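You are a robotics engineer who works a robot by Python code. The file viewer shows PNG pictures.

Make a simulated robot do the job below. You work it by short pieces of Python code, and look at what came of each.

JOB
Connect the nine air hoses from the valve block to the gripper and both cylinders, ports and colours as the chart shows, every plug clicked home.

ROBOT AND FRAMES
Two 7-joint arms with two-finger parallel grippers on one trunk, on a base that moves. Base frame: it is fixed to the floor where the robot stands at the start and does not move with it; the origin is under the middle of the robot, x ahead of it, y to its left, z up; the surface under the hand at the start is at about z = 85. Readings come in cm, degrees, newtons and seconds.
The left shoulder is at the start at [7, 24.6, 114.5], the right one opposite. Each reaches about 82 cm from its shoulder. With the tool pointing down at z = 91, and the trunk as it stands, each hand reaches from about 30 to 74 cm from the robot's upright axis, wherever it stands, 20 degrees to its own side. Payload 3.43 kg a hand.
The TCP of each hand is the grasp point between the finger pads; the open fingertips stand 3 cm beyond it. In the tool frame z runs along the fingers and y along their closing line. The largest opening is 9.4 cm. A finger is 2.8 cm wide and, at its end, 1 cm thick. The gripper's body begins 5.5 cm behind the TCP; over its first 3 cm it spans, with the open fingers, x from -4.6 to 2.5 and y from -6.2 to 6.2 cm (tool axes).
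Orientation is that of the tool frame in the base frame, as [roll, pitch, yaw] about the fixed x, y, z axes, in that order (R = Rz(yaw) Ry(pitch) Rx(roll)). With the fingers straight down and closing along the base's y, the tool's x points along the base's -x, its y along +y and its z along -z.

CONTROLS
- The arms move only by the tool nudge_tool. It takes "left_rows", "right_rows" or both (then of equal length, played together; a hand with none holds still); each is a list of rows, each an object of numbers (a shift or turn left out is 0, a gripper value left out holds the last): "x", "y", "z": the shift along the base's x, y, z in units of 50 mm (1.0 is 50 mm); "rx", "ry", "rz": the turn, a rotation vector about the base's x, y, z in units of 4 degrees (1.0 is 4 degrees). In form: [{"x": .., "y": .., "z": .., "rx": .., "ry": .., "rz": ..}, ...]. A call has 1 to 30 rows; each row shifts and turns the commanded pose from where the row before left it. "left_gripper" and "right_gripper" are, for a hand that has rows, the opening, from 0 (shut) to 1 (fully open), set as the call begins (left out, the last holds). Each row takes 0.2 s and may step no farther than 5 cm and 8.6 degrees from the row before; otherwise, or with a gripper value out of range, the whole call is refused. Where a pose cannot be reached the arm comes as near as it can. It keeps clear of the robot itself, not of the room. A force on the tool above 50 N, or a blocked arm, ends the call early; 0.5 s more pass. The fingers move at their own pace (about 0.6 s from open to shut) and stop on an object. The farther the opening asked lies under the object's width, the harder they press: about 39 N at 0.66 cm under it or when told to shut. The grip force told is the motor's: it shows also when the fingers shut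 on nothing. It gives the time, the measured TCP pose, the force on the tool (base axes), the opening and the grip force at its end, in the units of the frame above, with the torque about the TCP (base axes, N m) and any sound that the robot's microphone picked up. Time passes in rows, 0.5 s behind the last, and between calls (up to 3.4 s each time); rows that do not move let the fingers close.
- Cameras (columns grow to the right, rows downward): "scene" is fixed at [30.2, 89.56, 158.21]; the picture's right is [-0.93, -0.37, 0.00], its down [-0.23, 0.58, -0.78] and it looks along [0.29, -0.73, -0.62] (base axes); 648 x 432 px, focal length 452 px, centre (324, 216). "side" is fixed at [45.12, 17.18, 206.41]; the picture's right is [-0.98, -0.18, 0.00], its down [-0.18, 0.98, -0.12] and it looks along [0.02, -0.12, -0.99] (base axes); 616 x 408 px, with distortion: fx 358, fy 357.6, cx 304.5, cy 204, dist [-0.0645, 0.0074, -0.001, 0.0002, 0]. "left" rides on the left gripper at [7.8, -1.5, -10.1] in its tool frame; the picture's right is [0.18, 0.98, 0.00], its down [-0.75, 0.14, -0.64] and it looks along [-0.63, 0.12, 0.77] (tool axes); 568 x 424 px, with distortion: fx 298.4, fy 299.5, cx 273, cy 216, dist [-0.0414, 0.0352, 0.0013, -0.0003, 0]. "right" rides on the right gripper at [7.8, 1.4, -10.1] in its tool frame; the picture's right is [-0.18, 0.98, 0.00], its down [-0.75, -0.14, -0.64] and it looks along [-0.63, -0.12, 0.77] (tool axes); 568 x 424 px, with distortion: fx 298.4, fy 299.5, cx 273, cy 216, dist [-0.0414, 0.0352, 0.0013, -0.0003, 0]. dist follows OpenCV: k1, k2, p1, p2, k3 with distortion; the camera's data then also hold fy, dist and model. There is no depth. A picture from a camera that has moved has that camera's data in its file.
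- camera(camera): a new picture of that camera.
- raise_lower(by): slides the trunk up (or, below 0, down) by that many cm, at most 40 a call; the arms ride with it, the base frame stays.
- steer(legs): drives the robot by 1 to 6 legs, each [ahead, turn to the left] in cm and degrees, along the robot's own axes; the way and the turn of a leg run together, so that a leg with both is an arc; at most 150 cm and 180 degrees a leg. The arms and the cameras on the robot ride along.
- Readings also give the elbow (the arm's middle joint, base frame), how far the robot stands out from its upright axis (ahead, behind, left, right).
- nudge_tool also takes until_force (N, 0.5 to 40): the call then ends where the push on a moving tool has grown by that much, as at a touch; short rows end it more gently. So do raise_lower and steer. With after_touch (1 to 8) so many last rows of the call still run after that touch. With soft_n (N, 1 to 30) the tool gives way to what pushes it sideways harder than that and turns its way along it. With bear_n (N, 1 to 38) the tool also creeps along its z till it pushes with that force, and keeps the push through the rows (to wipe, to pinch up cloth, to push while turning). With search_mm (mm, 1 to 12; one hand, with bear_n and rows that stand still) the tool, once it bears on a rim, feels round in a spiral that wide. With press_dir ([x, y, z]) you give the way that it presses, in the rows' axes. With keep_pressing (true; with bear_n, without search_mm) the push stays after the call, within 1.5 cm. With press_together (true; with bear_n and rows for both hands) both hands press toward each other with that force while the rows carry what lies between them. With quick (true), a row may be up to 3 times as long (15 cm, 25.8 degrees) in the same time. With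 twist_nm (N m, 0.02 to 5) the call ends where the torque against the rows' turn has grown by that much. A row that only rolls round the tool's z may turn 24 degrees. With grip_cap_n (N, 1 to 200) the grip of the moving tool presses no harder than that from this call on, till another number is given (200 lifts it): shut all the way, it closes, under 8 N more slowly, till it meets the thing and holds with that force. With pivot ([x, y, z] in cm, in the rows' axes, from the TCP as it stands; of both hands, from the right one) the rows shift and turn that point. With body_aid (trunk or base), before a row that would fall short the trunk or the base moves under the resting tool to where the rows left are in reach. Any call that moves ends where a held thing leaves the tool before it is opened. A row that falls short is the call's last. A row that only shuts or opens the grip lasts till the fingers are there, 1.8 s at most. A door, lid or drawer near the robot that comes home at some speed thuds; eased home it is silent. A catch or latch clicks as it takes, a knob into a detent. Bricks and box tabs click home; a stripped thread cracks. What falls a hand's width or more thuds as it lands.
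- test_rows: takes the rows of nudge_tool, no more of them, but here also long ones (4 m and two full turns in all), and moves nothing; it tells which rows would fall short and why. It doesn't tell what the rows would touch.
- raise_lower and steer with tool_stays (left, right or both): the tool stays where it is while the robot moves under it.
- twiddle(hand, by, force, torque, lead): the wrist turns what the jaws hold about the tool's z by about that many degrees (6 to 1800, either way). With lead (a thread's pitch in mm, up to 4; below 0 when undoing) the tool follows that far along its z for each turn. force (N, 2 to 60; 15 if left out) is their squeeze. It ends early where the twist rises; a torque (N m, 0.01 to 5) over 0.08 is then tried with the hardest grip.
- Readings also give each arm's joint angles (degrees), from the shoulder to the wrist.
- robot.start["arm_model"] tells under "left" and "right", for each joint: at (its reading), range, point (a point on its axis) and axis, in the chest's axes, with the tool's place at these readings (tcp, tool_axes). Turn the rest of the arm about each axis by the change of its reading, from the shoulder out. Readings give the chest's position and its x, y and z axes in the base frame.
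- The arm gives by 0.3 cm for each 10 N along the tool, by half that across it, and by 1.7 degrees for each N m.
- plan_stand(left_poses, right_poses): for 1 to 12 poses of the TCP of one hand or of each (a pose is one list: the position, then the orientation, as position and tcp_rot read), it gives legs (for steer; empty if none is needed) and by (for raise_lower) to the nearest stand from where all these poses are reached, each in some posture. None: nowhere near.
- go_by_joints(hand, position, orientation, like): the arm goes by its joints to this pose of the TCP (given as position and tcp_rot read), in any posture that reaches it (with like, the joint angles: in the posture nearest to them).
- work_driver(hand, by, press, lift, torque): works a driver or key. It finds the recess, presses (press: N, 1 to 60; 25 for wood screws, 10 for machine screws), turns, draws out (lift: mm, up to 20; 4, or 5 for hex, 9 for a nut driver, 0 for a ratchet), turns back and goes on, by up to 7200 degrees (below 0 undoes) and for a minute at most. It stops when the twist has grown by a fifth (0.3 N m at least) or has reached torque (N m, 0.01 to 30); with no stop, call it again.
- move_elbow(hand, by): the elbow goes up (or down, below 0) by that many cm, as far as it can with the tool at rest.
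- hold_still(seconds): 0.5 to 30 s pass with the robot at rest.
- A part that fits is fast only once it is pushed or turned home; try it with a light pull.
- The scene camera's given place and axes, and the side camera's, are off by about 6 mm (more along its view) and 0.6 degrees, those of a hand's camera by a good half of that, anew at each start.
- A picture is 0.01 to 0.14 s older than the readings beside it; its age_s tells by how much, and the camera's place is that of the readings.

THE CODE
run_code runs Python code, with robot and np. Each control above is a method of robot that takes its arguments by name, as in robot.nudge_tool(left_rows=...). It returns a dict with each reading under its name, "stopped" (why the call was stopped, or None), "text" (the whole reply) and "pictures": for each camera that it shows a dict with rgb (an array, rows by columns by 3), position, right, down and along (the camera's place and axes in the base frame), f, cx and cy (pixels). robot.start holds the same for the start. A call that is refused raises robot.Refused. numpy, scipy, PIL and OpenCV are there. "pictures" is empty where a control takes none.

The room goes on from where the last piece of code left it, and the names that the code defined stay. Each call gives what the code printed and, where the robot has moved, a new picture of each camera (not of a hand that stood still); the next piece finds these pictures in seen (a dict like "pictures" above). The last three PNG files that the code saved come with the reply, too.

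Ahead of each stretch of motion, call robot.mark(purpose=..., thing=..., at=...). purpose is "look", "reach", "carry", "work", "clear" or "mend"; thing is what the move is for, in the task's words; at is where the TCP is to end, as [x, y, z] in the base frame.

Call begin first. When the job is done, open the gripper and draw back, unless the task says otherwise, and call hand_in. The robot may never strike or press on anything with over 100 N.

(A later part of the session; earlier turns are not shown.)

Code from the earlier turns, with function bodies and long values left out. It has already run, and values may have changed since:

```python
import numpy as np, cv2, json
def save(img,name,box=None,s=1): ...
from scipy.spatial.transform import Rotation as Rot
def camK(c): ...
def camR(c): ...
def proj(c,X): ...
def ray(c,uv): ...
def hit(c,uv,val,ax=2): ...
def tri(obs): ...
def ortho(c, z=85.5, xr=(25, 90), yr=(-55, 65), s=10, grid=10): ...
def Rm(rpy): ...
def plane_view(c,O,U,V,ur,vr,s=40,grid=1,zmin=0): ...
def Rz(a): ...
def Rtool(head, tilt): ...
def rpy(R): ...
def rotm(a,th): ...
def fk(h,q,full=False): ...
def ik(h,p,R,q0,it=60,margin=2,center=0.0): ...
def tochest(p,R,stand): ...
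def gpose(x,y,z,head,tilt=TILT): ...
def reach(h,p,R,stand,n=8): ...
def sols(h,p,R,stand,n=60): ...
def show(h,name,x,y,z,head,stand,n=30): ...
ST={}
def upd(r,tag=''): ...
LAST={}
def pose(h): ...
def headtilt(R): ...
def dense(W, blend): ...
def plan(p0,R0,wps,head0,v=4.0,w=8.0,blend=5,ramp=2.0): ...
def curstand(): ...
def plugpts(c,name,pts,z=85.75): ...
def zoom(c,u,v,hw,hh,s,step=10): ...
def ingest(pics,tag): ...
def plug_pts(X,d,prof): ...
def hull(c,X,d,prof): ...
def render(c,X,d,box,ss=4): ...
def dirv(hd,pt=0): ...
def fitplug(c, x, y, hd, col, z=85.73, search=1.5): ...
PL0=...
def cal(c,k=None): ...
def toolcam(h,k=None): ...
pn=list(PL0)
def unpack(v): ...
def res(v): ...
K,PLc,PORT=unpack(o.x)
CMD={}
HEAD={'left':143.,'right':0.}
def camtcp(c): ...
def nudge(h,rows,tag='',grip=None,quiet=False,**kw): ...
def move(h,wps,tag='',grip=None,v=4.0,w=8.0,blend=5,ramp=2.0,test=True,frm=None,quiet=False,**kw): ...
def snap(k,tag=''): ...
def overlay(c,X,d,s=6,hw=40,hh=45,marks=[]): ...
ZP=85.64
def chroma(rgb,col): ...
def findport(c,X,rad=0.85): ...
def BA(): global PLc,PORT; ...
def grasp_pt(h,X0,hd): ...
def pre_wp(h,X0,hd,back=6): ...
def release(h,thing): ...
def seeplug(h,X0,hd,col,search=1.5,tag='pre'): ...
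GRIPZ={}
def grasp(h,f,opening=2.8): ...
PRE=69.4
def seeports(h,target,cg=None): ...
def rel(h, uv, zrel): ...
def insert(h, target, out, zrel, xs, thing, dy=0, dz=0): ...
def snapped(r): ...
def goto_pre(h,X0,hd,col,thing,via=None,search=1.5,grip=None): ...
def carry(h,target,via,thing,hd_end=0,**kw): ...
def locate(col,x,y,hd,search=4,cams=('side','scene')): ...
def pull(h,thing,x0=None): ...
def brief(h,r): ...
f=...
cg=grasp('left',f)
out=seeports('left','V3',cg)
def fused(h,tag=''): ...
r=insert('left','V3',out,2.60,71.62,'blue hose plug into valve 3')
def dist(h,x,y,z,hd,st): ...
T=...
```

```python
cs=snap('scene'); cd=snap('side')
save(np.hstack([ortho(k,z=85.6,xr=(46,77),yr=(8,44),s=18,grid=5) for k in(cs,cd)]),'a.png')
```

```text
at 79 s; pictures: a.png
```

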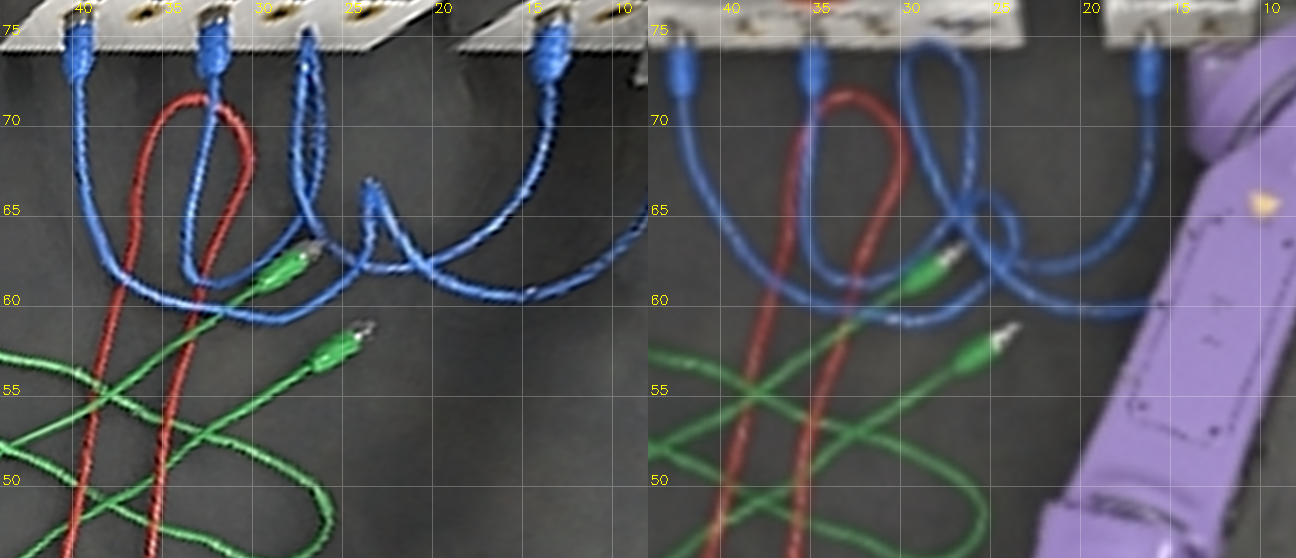

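```python
def release(h,thing):
    p,R=pose(h)
    robot.mark(purpose="clear",thing=thing,at=(p+[-1.2,0,3.8]).tolist())
    r=nudge(h,[{},{},{}],'release',grip=2.1,quiet=True)
    CMD[h]=pose(h); HEAD[h]=headtilt(CMD[h][1])[0]; return CMD[h][0]
p=release('left','blue hose plug in valve 3')
f=goto_pre('left',np.array([57.6,24.5,ZP]),-56,'green','plug of the first green hose',via=[[63,14,97,-15,20]])
```

```text
t 83.1 l [55.27, 27.99, 93.87] [179.6, 20.1, 123.9] F [0.5, 0.7, -0.4] w 2.09 q [134, 46, 26, 98, -35, -50, -24] |  []
fit [57.96 24.76 85.64] -56.7 1.08 est [55.26 27.9  93.86]
at 83 s; pictures: scene, left, side, a.png
```

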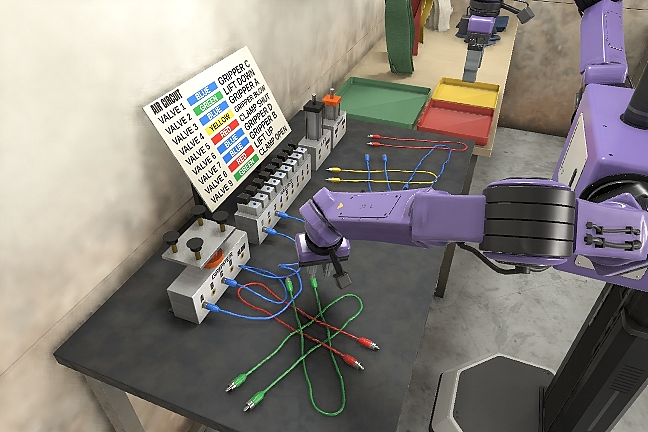

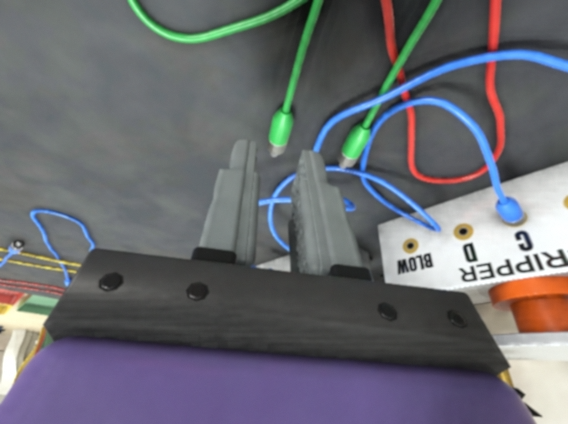

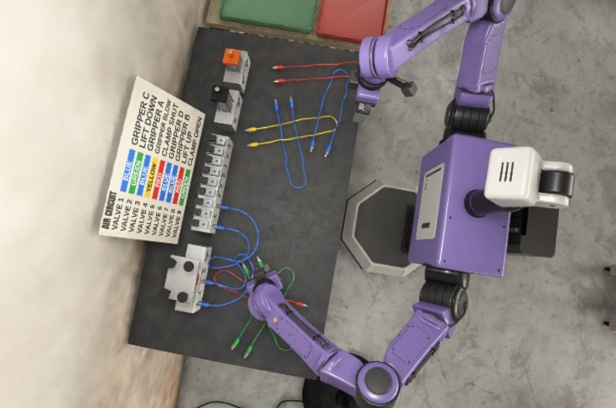

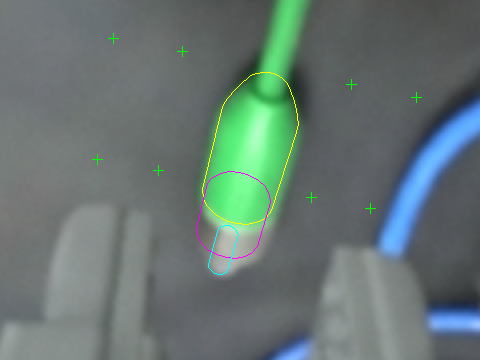

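```python
cg=grasp('left',f,opening=2.3)
robot.mark(purpose="carry",thing="green hose plug to lift DOWN",at=[71.7,-26.5,91.0])
p=CMD['left'][0]
r=move('left',[[p[0]-0.5,p[1],95,-54,20],[51,17,97,-15,20]],'lift',blend=5,w=8.5,ramp=1.5)
r=upd(robot.steer(legs=[[0,-47]]),'turnR'); print(r['text'])
CMD['left']=pose('left'); HEAD['left']=headtilt(CMD['left'][1])[0]
```

```text
t 85.4 l [56.99, 26.42, 88.38] [-179.8, 19.7, 123.6] F [0.1, -1.0, 0.4] w 1.18 q [123, 41, 29, 92, -35, -44, -28] |  []
force at bottom [0.0, 0.1, -0.7]
grip at [56.94 26.38 88.33]
t 88.2 l [50.89, 16.94, 96.85] [179.9, 20.1, 164.3] F [0.3, 0.5, -0.6] w 1.14 q [152, 10, 16, 116, -31, -26, 30] |  []
clock: 90.9
left_position: [47.21, -25.64, 96.99]
left_tcp_rot: [179.9, 20.0, 117.5]
left_ft_force: [0.0, -0.2, -0.4]
left_moment: [-0.01, -0.03, -0.02]
left_gripper_width: 1.14
left_grasp_force: 38.6
left_joint angles: [152.0, 10.5, 15.5, 116.4, -31.1, -25.6, 30.4]
left_elbow: [36.89, 3.13, 138.02]
right_position: [8.97, -41.49, 121.5]
right_tcp_rot: [-180.0, 0.0, 133.1]
right_ft_force: [0.6, 0.0, -0.5]
right_moment: [0.04, 0.03, 0.02]
right_gripper_width: 9.39
right_grasp_force: 0.0
right_joint angles: [169.7, 48.1, 46.0, 113.0, 0.4, -119.0, 87.8]
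right_elbow: [-24.07, -39.96, 134.5]
trunk travel left (down, up): [-72.3, 11.7]
robot x, y, heading: [0.03, -0.06, -46.9]
stands out: [53.5, 27.2, 35.3, 52.6]
chest position: [0.0, -0.06, 114.28]
chest axes: [[0.683, -0.7304, -0.0002], [0.7304, 0.683, -0.0004], [0.0004, 0.0001, 1.0]]
at 91 s; pictures: scene, right, left, side
```

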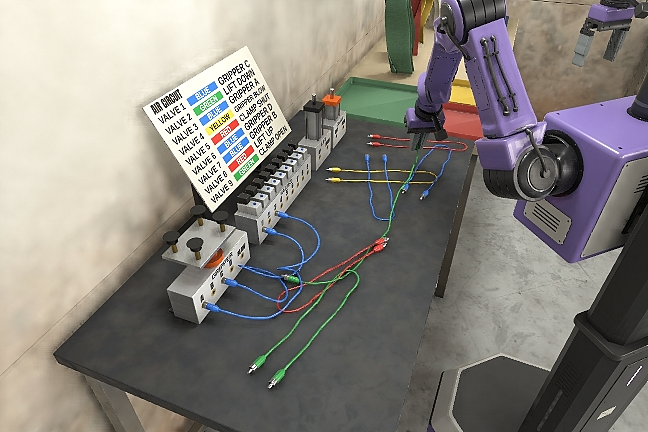

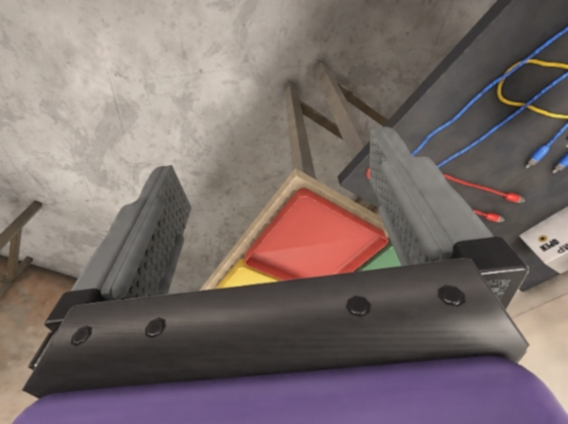

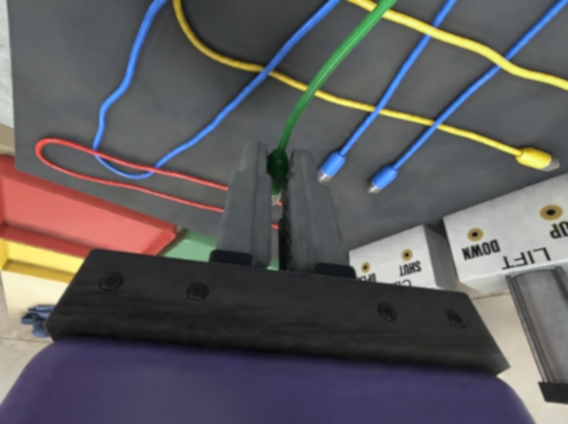

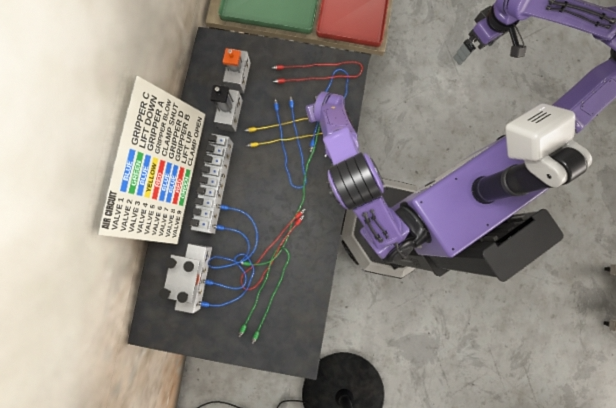

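```python
cs=snap('scene'); cd=snap('side')
save(zoom(cs,320,290,95,105,6,0),'a.png')
save(ortho(cd,z=85.6,xr=(34,77),yr=(-30,60),s=14,grid=10),'b.png')
```

```text
at 91 s; pictures: a.png, b.png
```

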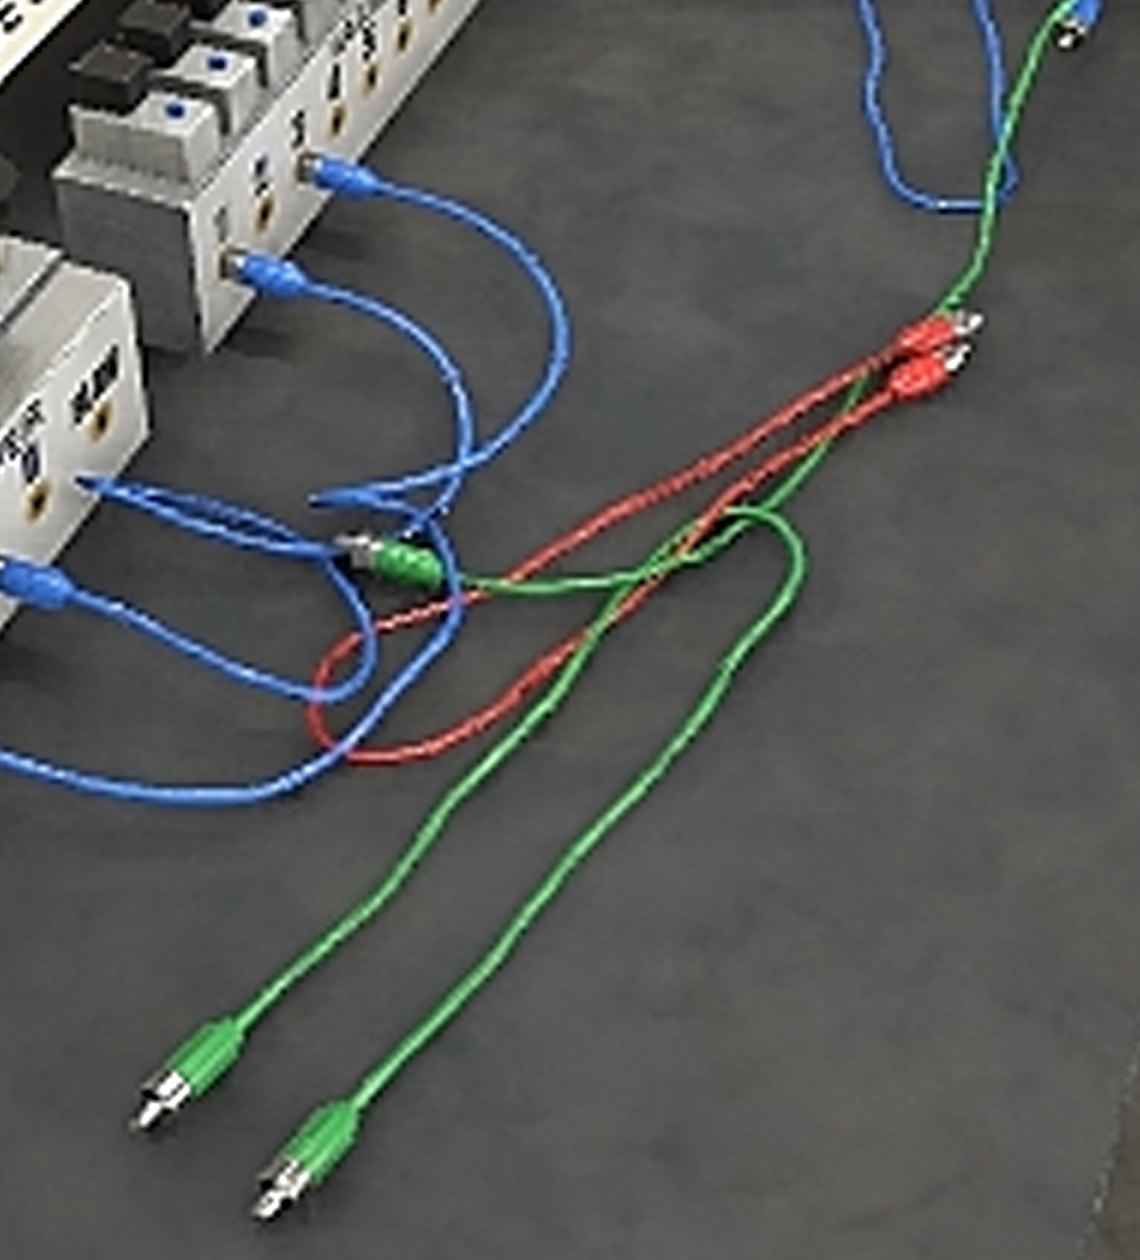

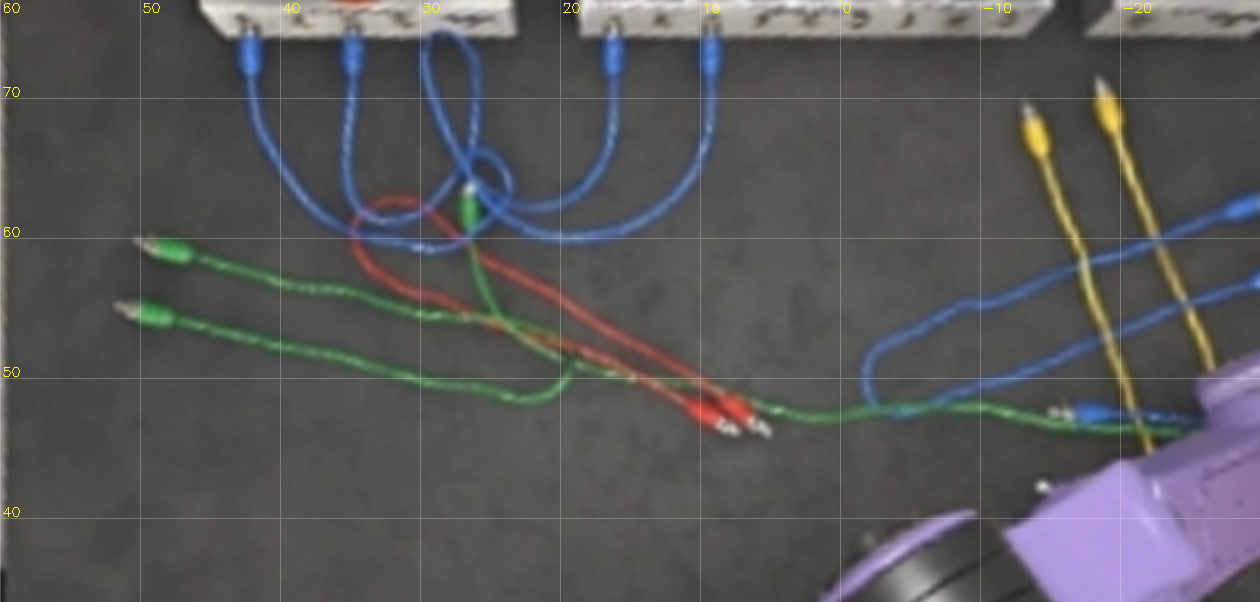

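```python
r=move('left',[[50,-37,96,-45,20]],'drawout',v=2.0)
cs=snap('scene'); cd=snap('side')
save(zoom(cs,330,275,90,75,6,0),'a.png')
```

```text
t 93.1 l [50.12, -36.87, 96.03] [179.9, 20.1, 135.0] F [0.1, 1.1, 0.4] w 1.14 q [136, -5, 17, 87, -17, -38, 46] |  []
at 93 s; pictures: scene, left, side, a.png
```

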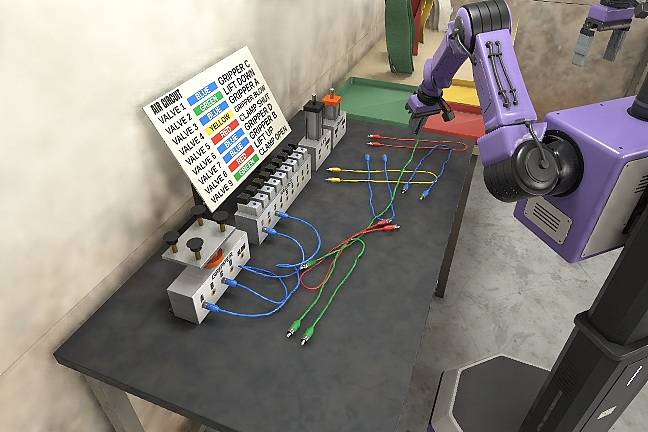

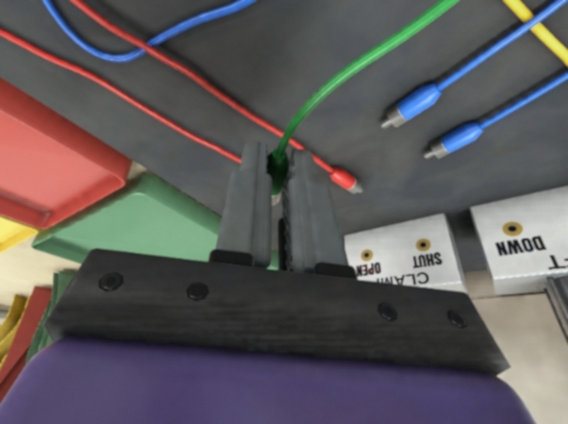

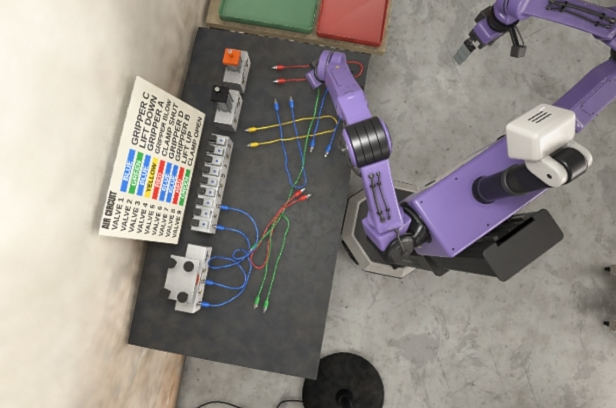

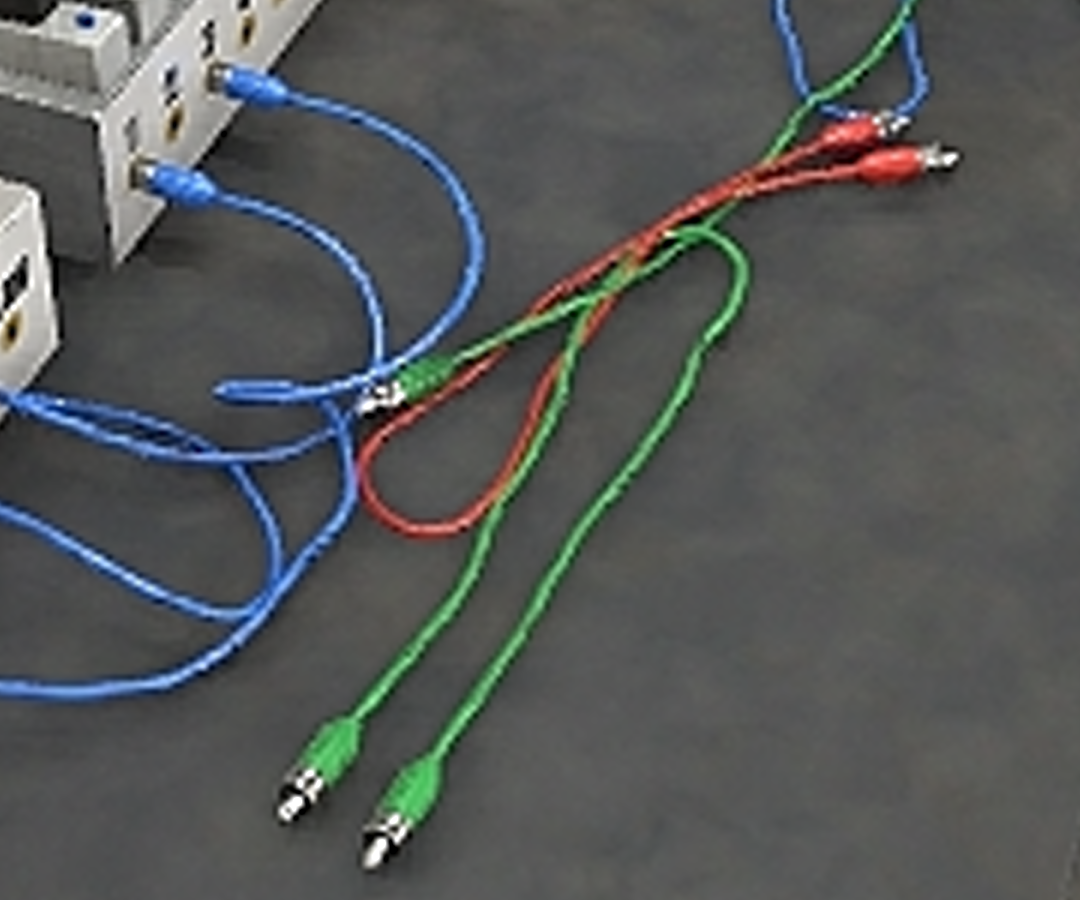

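```python
y=PORT['DOWN'][1]; z=PORT['DOWN'][2]+GRIPZ['left']-85.66+0.03
r=move('left',[[59,-28.5,95,-8,20],[65.5,y,z+0.8,0,20],[PRE,y,z,0,20]],'preDOWN',blend=5,w=8.5,ramp=1.5)
out=seeports('left','DOWN',cg)
```

```text
t 95.5 l [69.48, -26.34, 91.02] [180.0, 19.9, 179.8] F [0.1, 0.9, 0.6] w 1.14 q [120, 1, -4, 66, -5, -47, 68] |  []
est [ 69.47 -26.41  90.95] [('UP', [-0.2, 0.1]), ('SHUT', [-0.16, 0.08])]
at 96 s; pictures: scene, left, side, a.png
```

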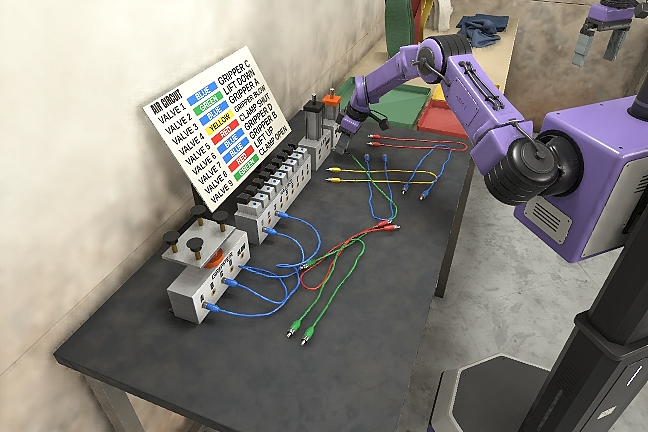

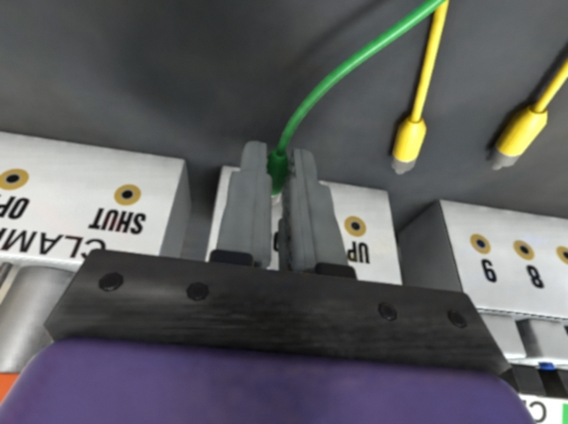

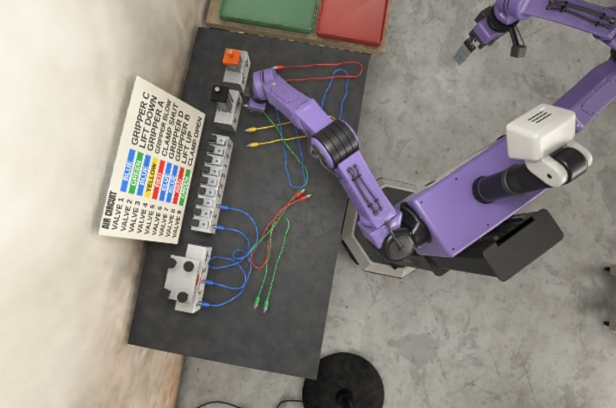

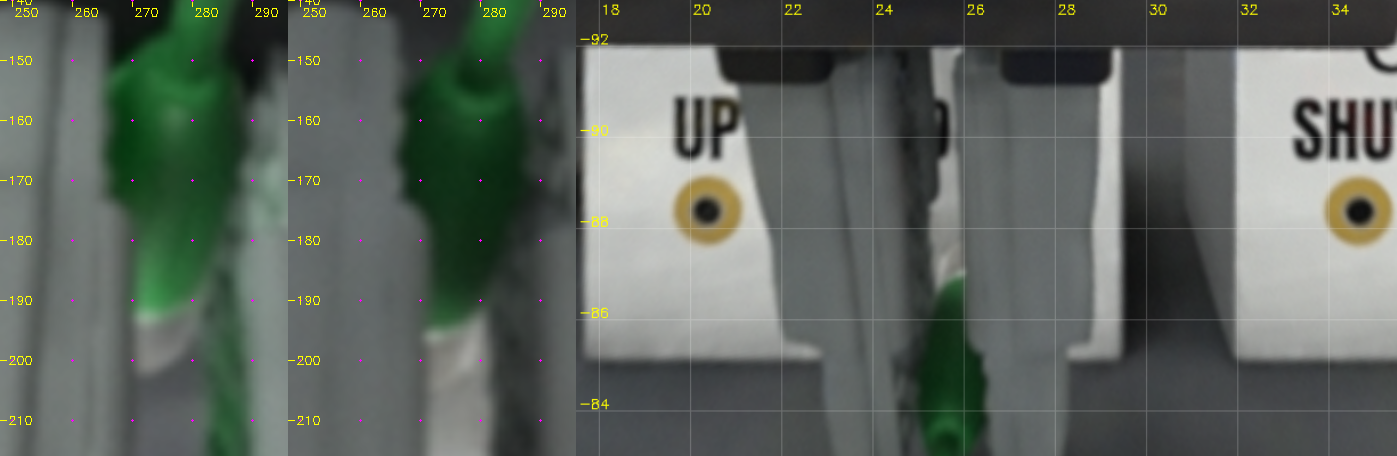

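```python
r=insert('left','DOWN',out,2.56,71.72,'green hose plug into lift DOWN')
ok=snapped(r) and pull('left','the plug in lift DOWN')
cs=snap('scene'); cd=snap('side')
save(ortho(cs,z=85.6,xr=(34,77),yr=(-40,48),s=14,grid=10),'b.png')
```

```text
t 98.5 l [71.5, -26.58, 91.07] [179.7, 18.8, 179.8] F [-18.7, 2.5, -0.3] w 1.14 q [115, 4, -3, 56, -2, -54, 66] |  ['heard: snap']
aim -26.68 90.95 M [0.1, 0.55, 0.14]
pull [6.8, 1.1, 0.9] moved -0.03 HOLDS
at 100 s; pictures: scene, left, side, b.png
```

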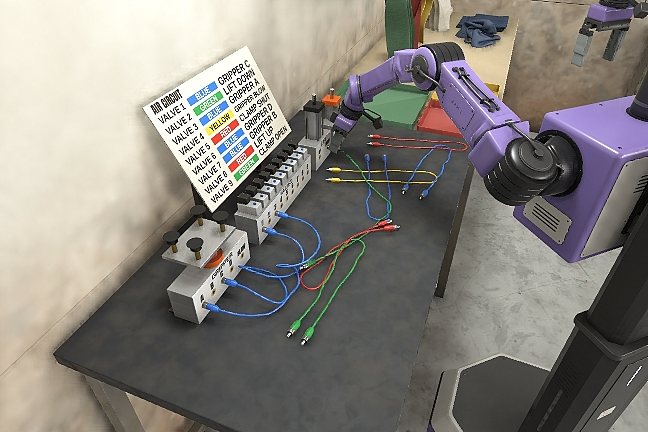

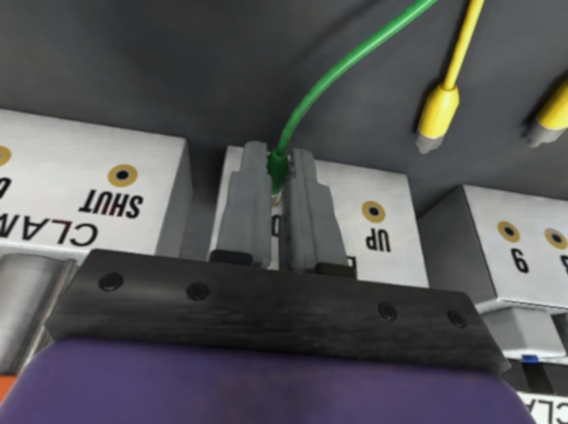

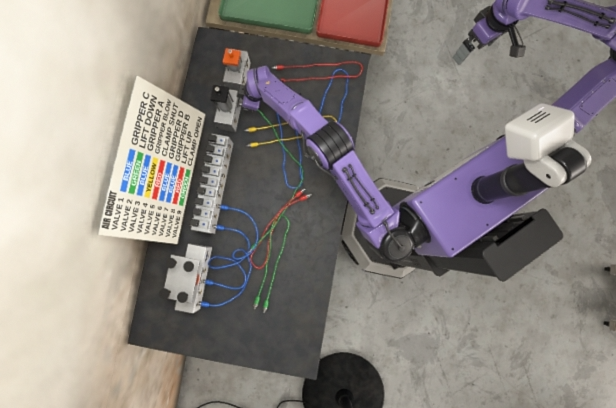

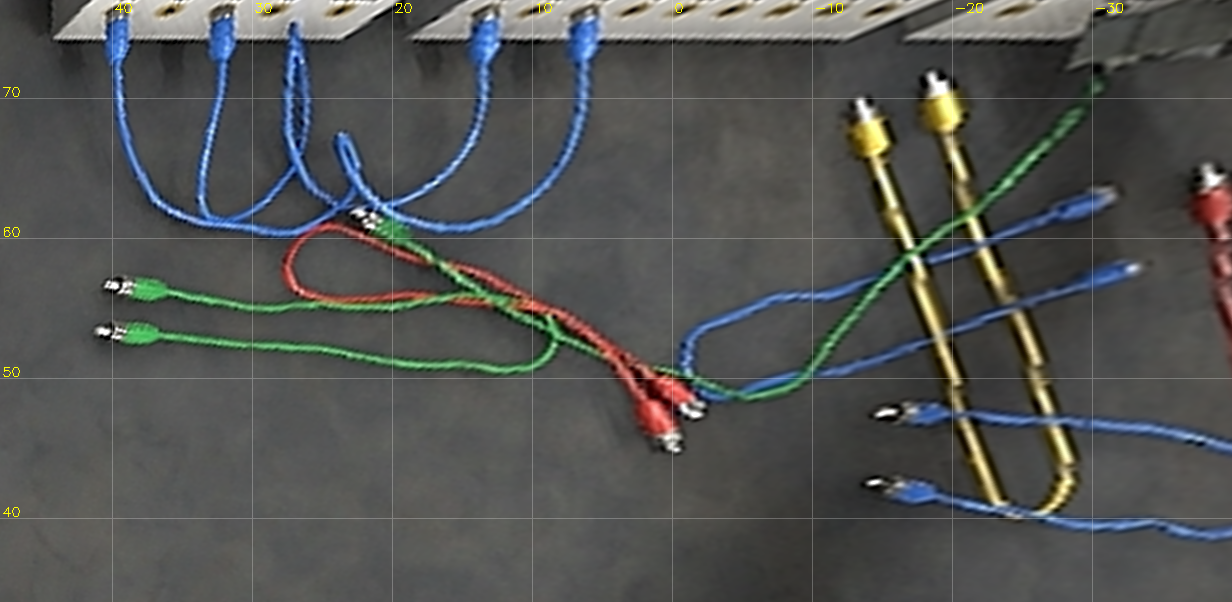

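```python
o=locate('green',61,21,62,2)
X0=np.mean([x[0] for x in o],0); hd=float(np.mean([x[1] for x in o]))
p=release('left','green hose plug in lift DOWN')
f=goto_pre('left',X0,hd,'green','second plug of the first green hose',via=[[63,-12,99,8,20]])
c=cal(LAST['left']); save(zoom(c,275,115,90,70,5,0),'b.png')
```

```text
side [57.29 16.85 85.64] 73 1.2
scene [61.15 21.17 85.64] 59 1.08
t 105.5 l [57.43, 15.08, 93.96] [-180.0, 19.5, -114.2] F [0.2, -0.1, -0.1] w 2.11 q [153, 3, -44, 130, 1, -25, 84] |  []
fit [58.42 17.32 85.64] 56.6 0.58 est [57.45 15.17 93.95]
at 106 s; pictures: scene, left, side, a.png, b.png
```

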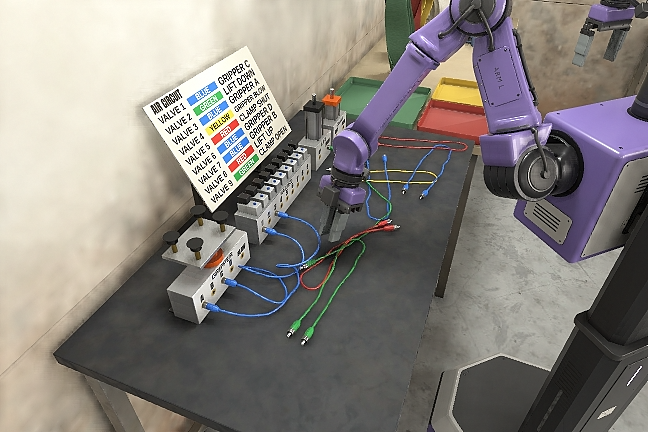

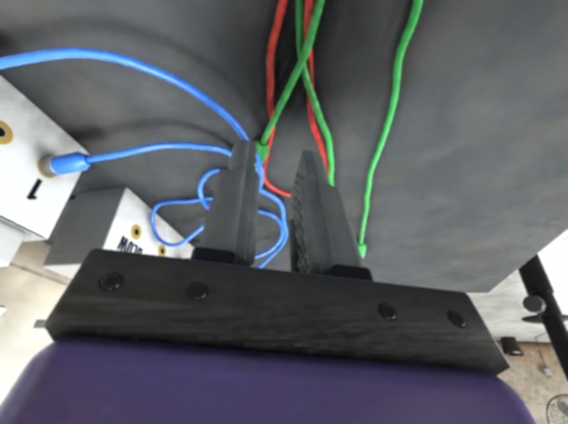

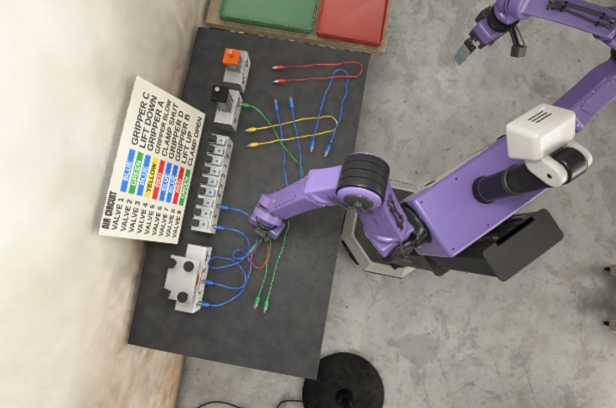

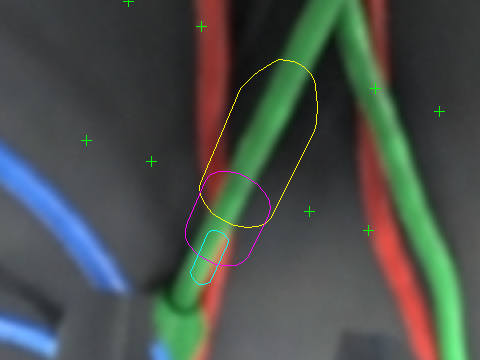

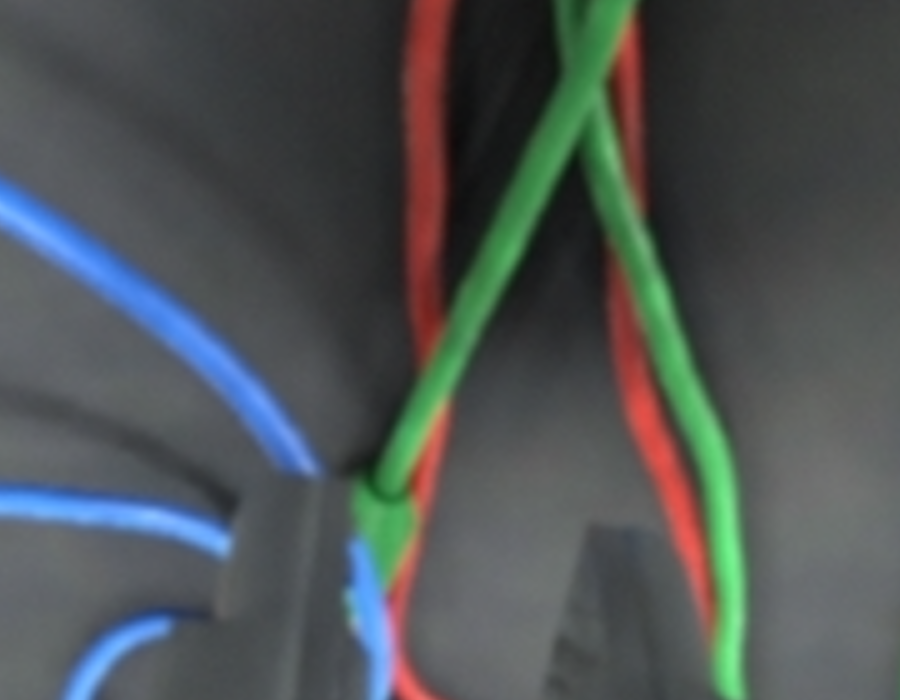

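```python
c=fused('left'); cs=snap('scene')
save(np.hstack([plane_view(k,[0,0,85.25],[0,-1,0],[-1,0,0],(-25,-8),(-65,-51),s=40,grid=1) for k in(c,cs)]),'a.png')
for uv in[(262,144),(270,122),(280,103),(290,84),(302,62)]: print(uv,np.round(hit(c,uv,85.8)[0],2))
```

```text
(262, 144) [59.92 19.35 85.8 ]
(270, 122) [58.84 17.5  85.8 ]
(280, 103) [57.86 16.17 85.8 ]
(290, 84) [57.  15.  85.8]
(302, 62) [56.11 13.83 85.8 ]
at 106 s; pictures: a.png
```

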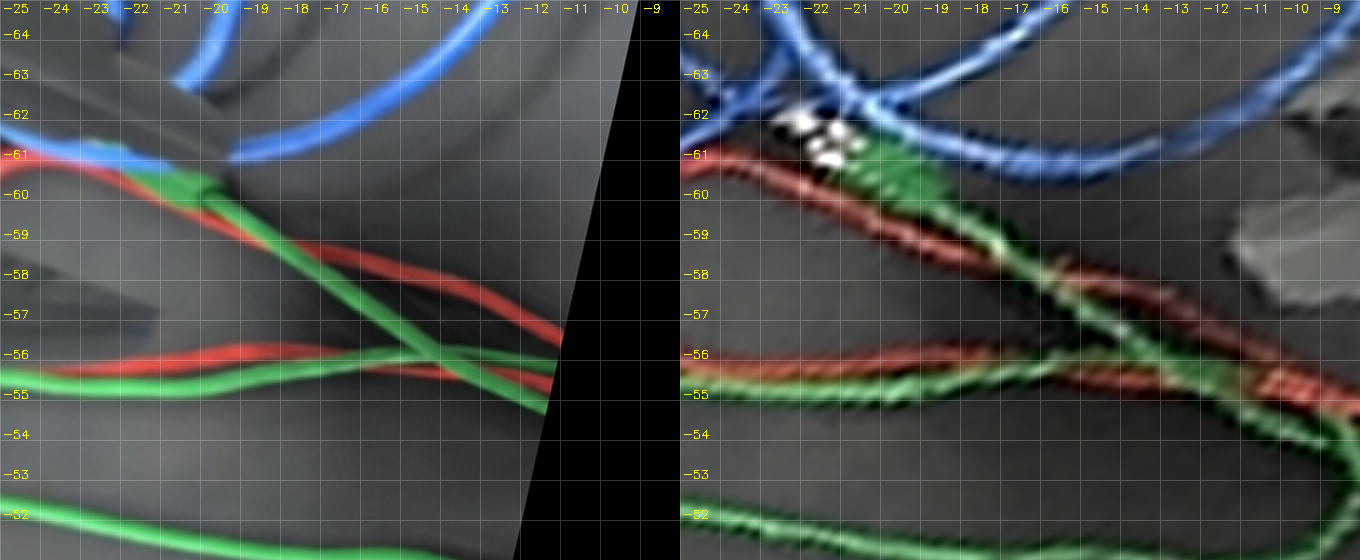

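```python
hd=54.5; H=hit(c,(282,99),85.85)[0]; H2=hit(c,(271,120),85.85)[0]; print(H,H2,np.degrees(np.arctan2(*(H2-H)[1::-1])))
g=H+0.3*dirv(hd); g[2]=88.72
robot.mark(purpose="reach",thing="green hose just behind its hemmed-in plug",at=g.tolist())
R=Rtool(hd,20)
r=move('left',[list(g-1.8*R[:,2])+[hd,20],list(g)+[hd,20]],'downhose',grip=1.3,v=1.6,blend=1,ramp=2)
c1=snap('left')
r=nudge('left',[{},{}],'pinch',grip=0); print(ST['left_grasp_force'])
c2=fused('left')
save(np.hstack([zoom(k,276,160,45,60,5,0) for k in(c1,c2)]),'a.png')
```

```text
[57.66306645 15.87042243 85.85      ] [58.7206253  17.30760127 85.85      ] 53.652227206180164
t 107.2 l [57.74, 16.21, 88.7] [-179.9, 20.0, -125.5] F [0.5, 0.0, 0.9] w 1.33 q [146, 10, -43, 130, -8, -9, 73] |  []
t 107.9 l [57.74, 16.19, 88.71] [-179.9, 20.0, -125.5] F [0.1, -0.6, 0.8] w 0.24 q [146, 10, -43, 130, -8, -9, 73] |  []
38.8
at 108 s; pictures: scene, left, side, a.png
```

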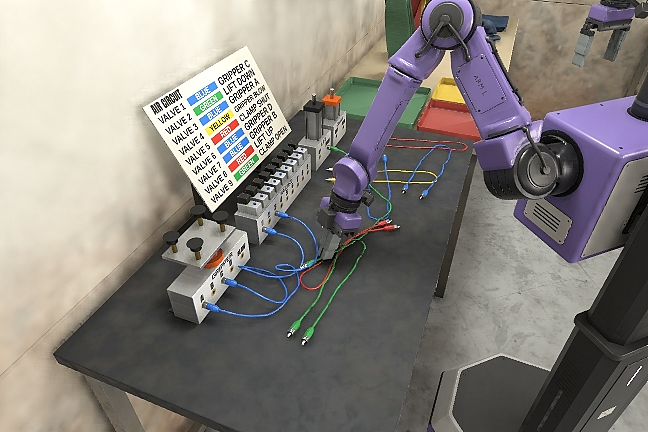

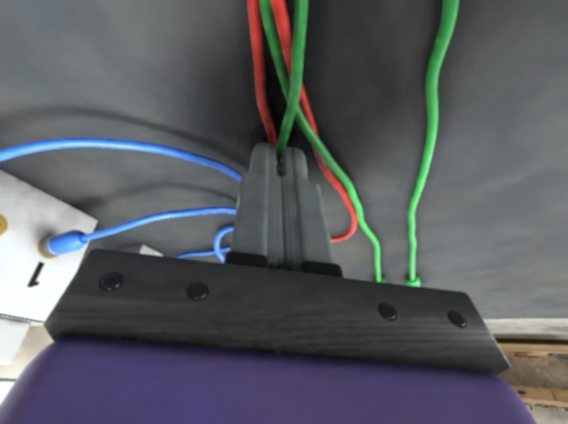

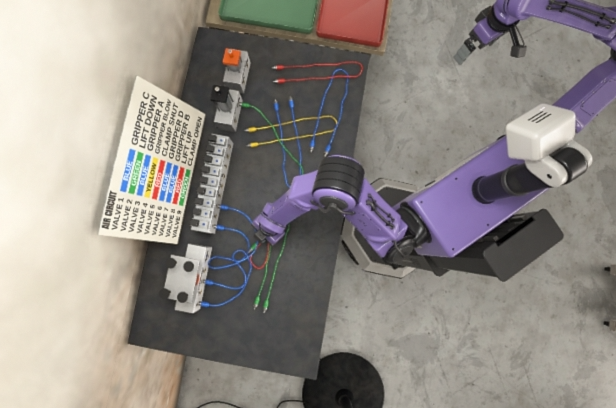

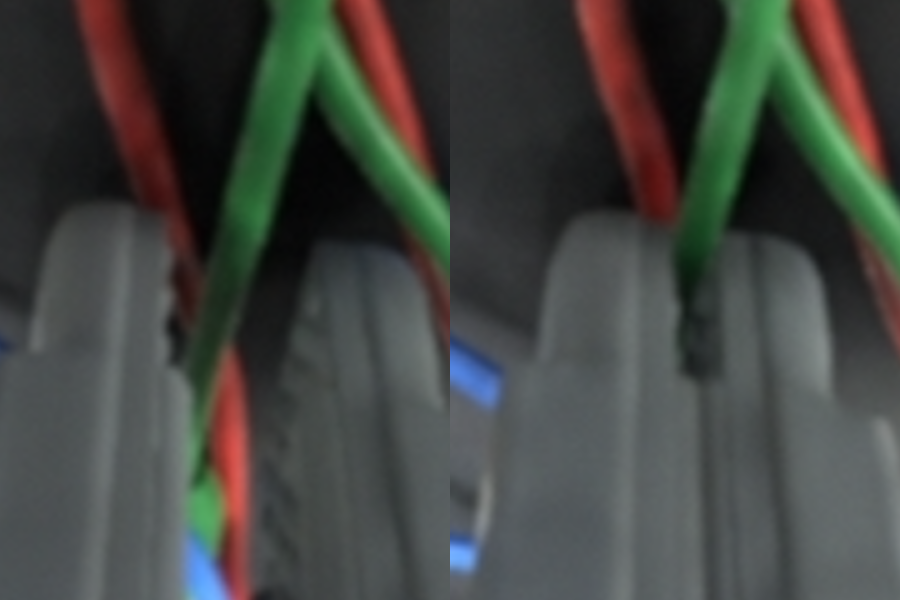

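```python
p=CMD['left'][0]; d=dirv(54.5)
robot.mark(purpose="carry",thing="green hose end to the free table in front of the valves",at=[60.0,2.0,88.7])
a=p-3.5*d+[0,0,1.6]
r=move('left',[list(a)+[54.5,20],[55.8,8,93.5,30,20],[59.5,2.2,91.5,-5,20],[60.3,2.0,88.9,-5,20]],'laydown',v=1.6,blend=2.5,w=6)
cs=snap('scene'); save(zoom(cs,330,250,75,55,6,0),'a.png')
```

```text
t 111.6 l [60.15, 2.13, 89.04] [-180.0, 20.2, 175.2] F [-0.1, -0.1, -0.1] w 0.24 q [150, 12, -28, 128, -30, 0, 44] |  []
at 112 s; pictures: scene, left, side, a.png
```

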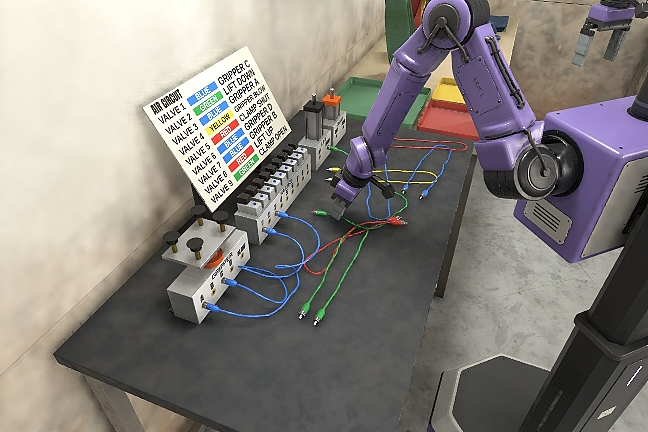

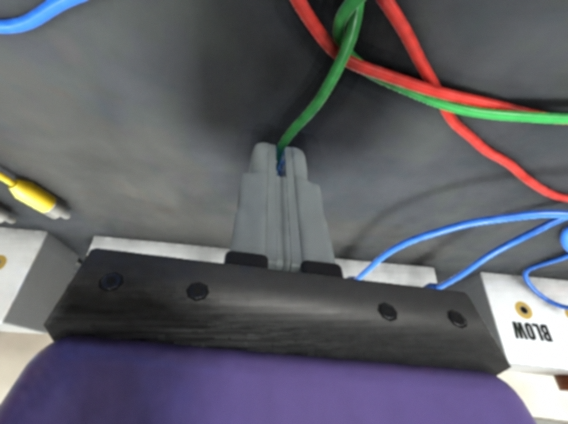

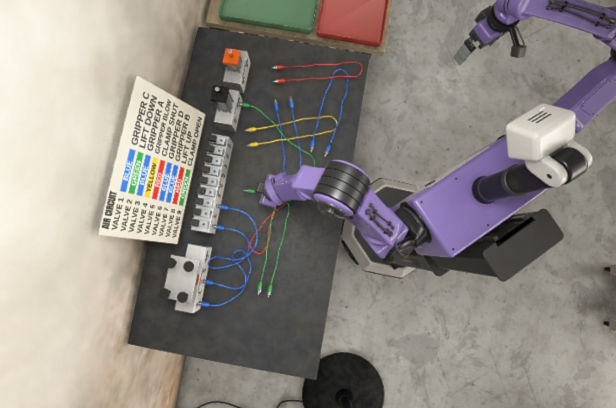

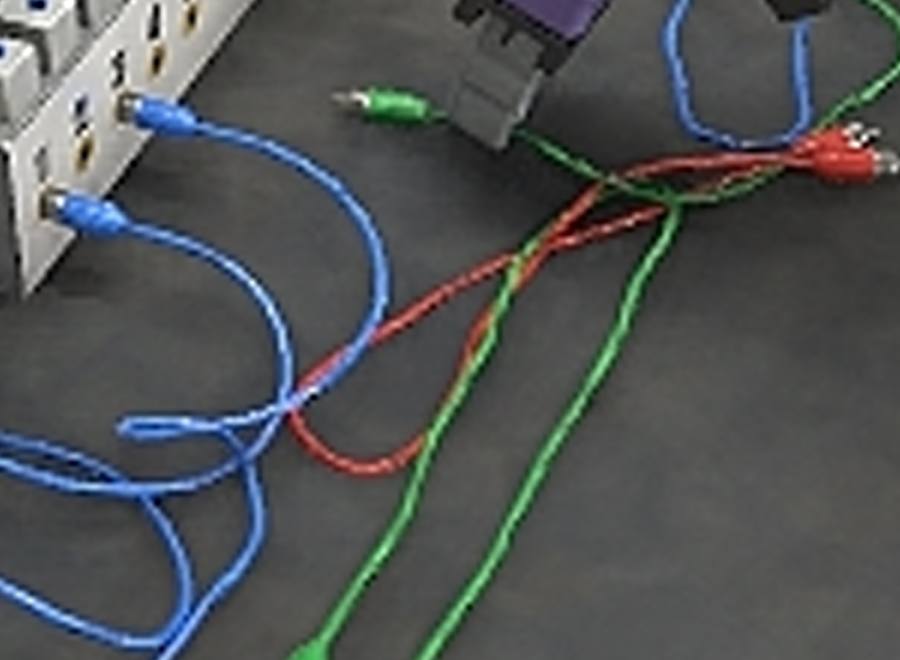

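```python
robot.mark(purpose="clear",thing="green hose",at=[61.5,1.9,92.5])
r=nudge('left',[{},{}],'open',grip=2.6,quiet=True)
o=locate('green',66.5,1.3,-5,1.5)
X0=o[1][0]; hd=o[1][1]
robot.mark(purpose="reach",thing="second plug of the first green hose",at=grasp_pt('left',X0,hd).tolist())
r=move('left',[[60.6,2.0,91.5,-5,20],pre_wp('left',X0,hd,4.5)],'pre',v=2,blend=1.5)
f=seeplug('left',X0,hd,'green')
```

```text
side [66.34  2.7  85.64] 1 1.36
scene [66.36  2.47 85.64] 1 1.21
t 114.0 l [62.81, 2.31, 92.54] [-179.9, 20.0, -179.2] F [-0.3, 0.0, 0.2] w 2.58 q [156, 15, -28, 124, -31, -12, 52] |  []
fit [66.4   3.58 85.64] -21.6 1.02 est [62.88  2.4  92.53]
at 114 s; pictures: scene, left, side, a.png
```

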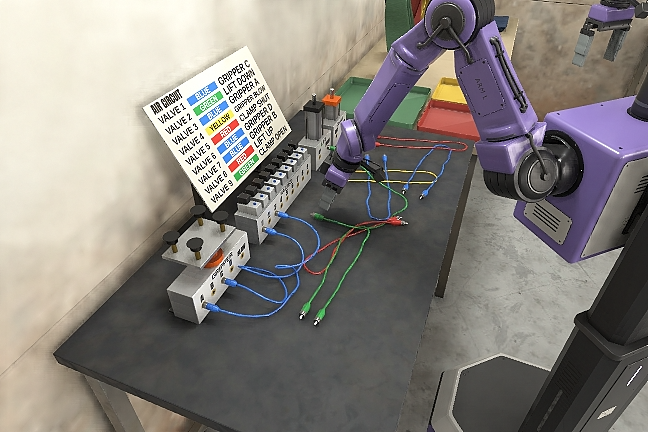

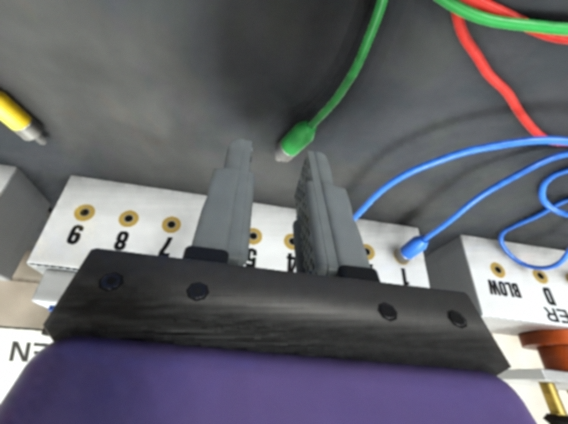

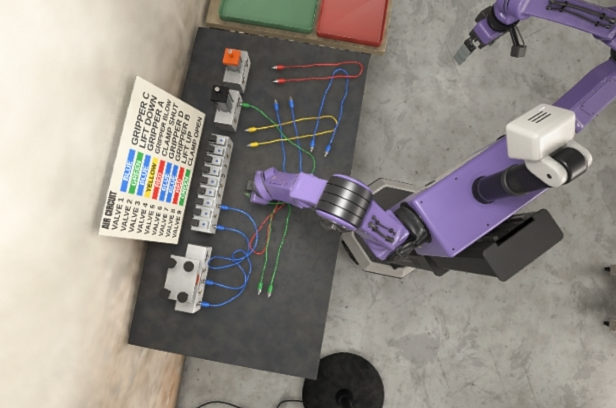

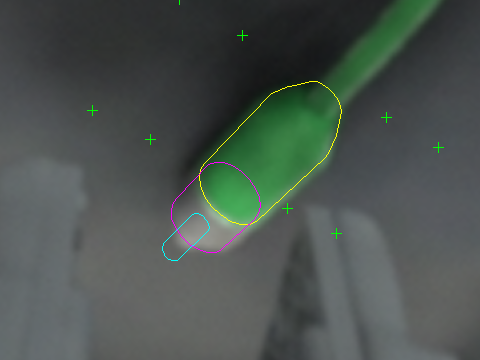

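```python
c=fused('left'); cs=snap('scene')
f=fitplug(c,66.4,3.58,-21,'green',z=ZP,search=0.6); print(f, fitplug(cs,66.4,3.58,-21,'green',z=ZP,search=0.8))
save(np.hstack([zoom(c,296,142,28,28,10,0),overlay(c,f[0],dirv(f[1]),s=10,hw=28,hh=28)[:,:420],overlay(cs,f[0],dirv(f[1]),s=20,hw=14,hh=14)]),'a.png')
```

```text
(array([66.39373895,  3.56253857, 85.64      ]), np.float64(-21.788847758801218), 1.0220303535461426) (array([66.2616874 ,  3.47416269, 85.64      ]), np.float64(-5.1099022630478075), 1.1622058153152466)
at 114 s; pictures: a.png
```

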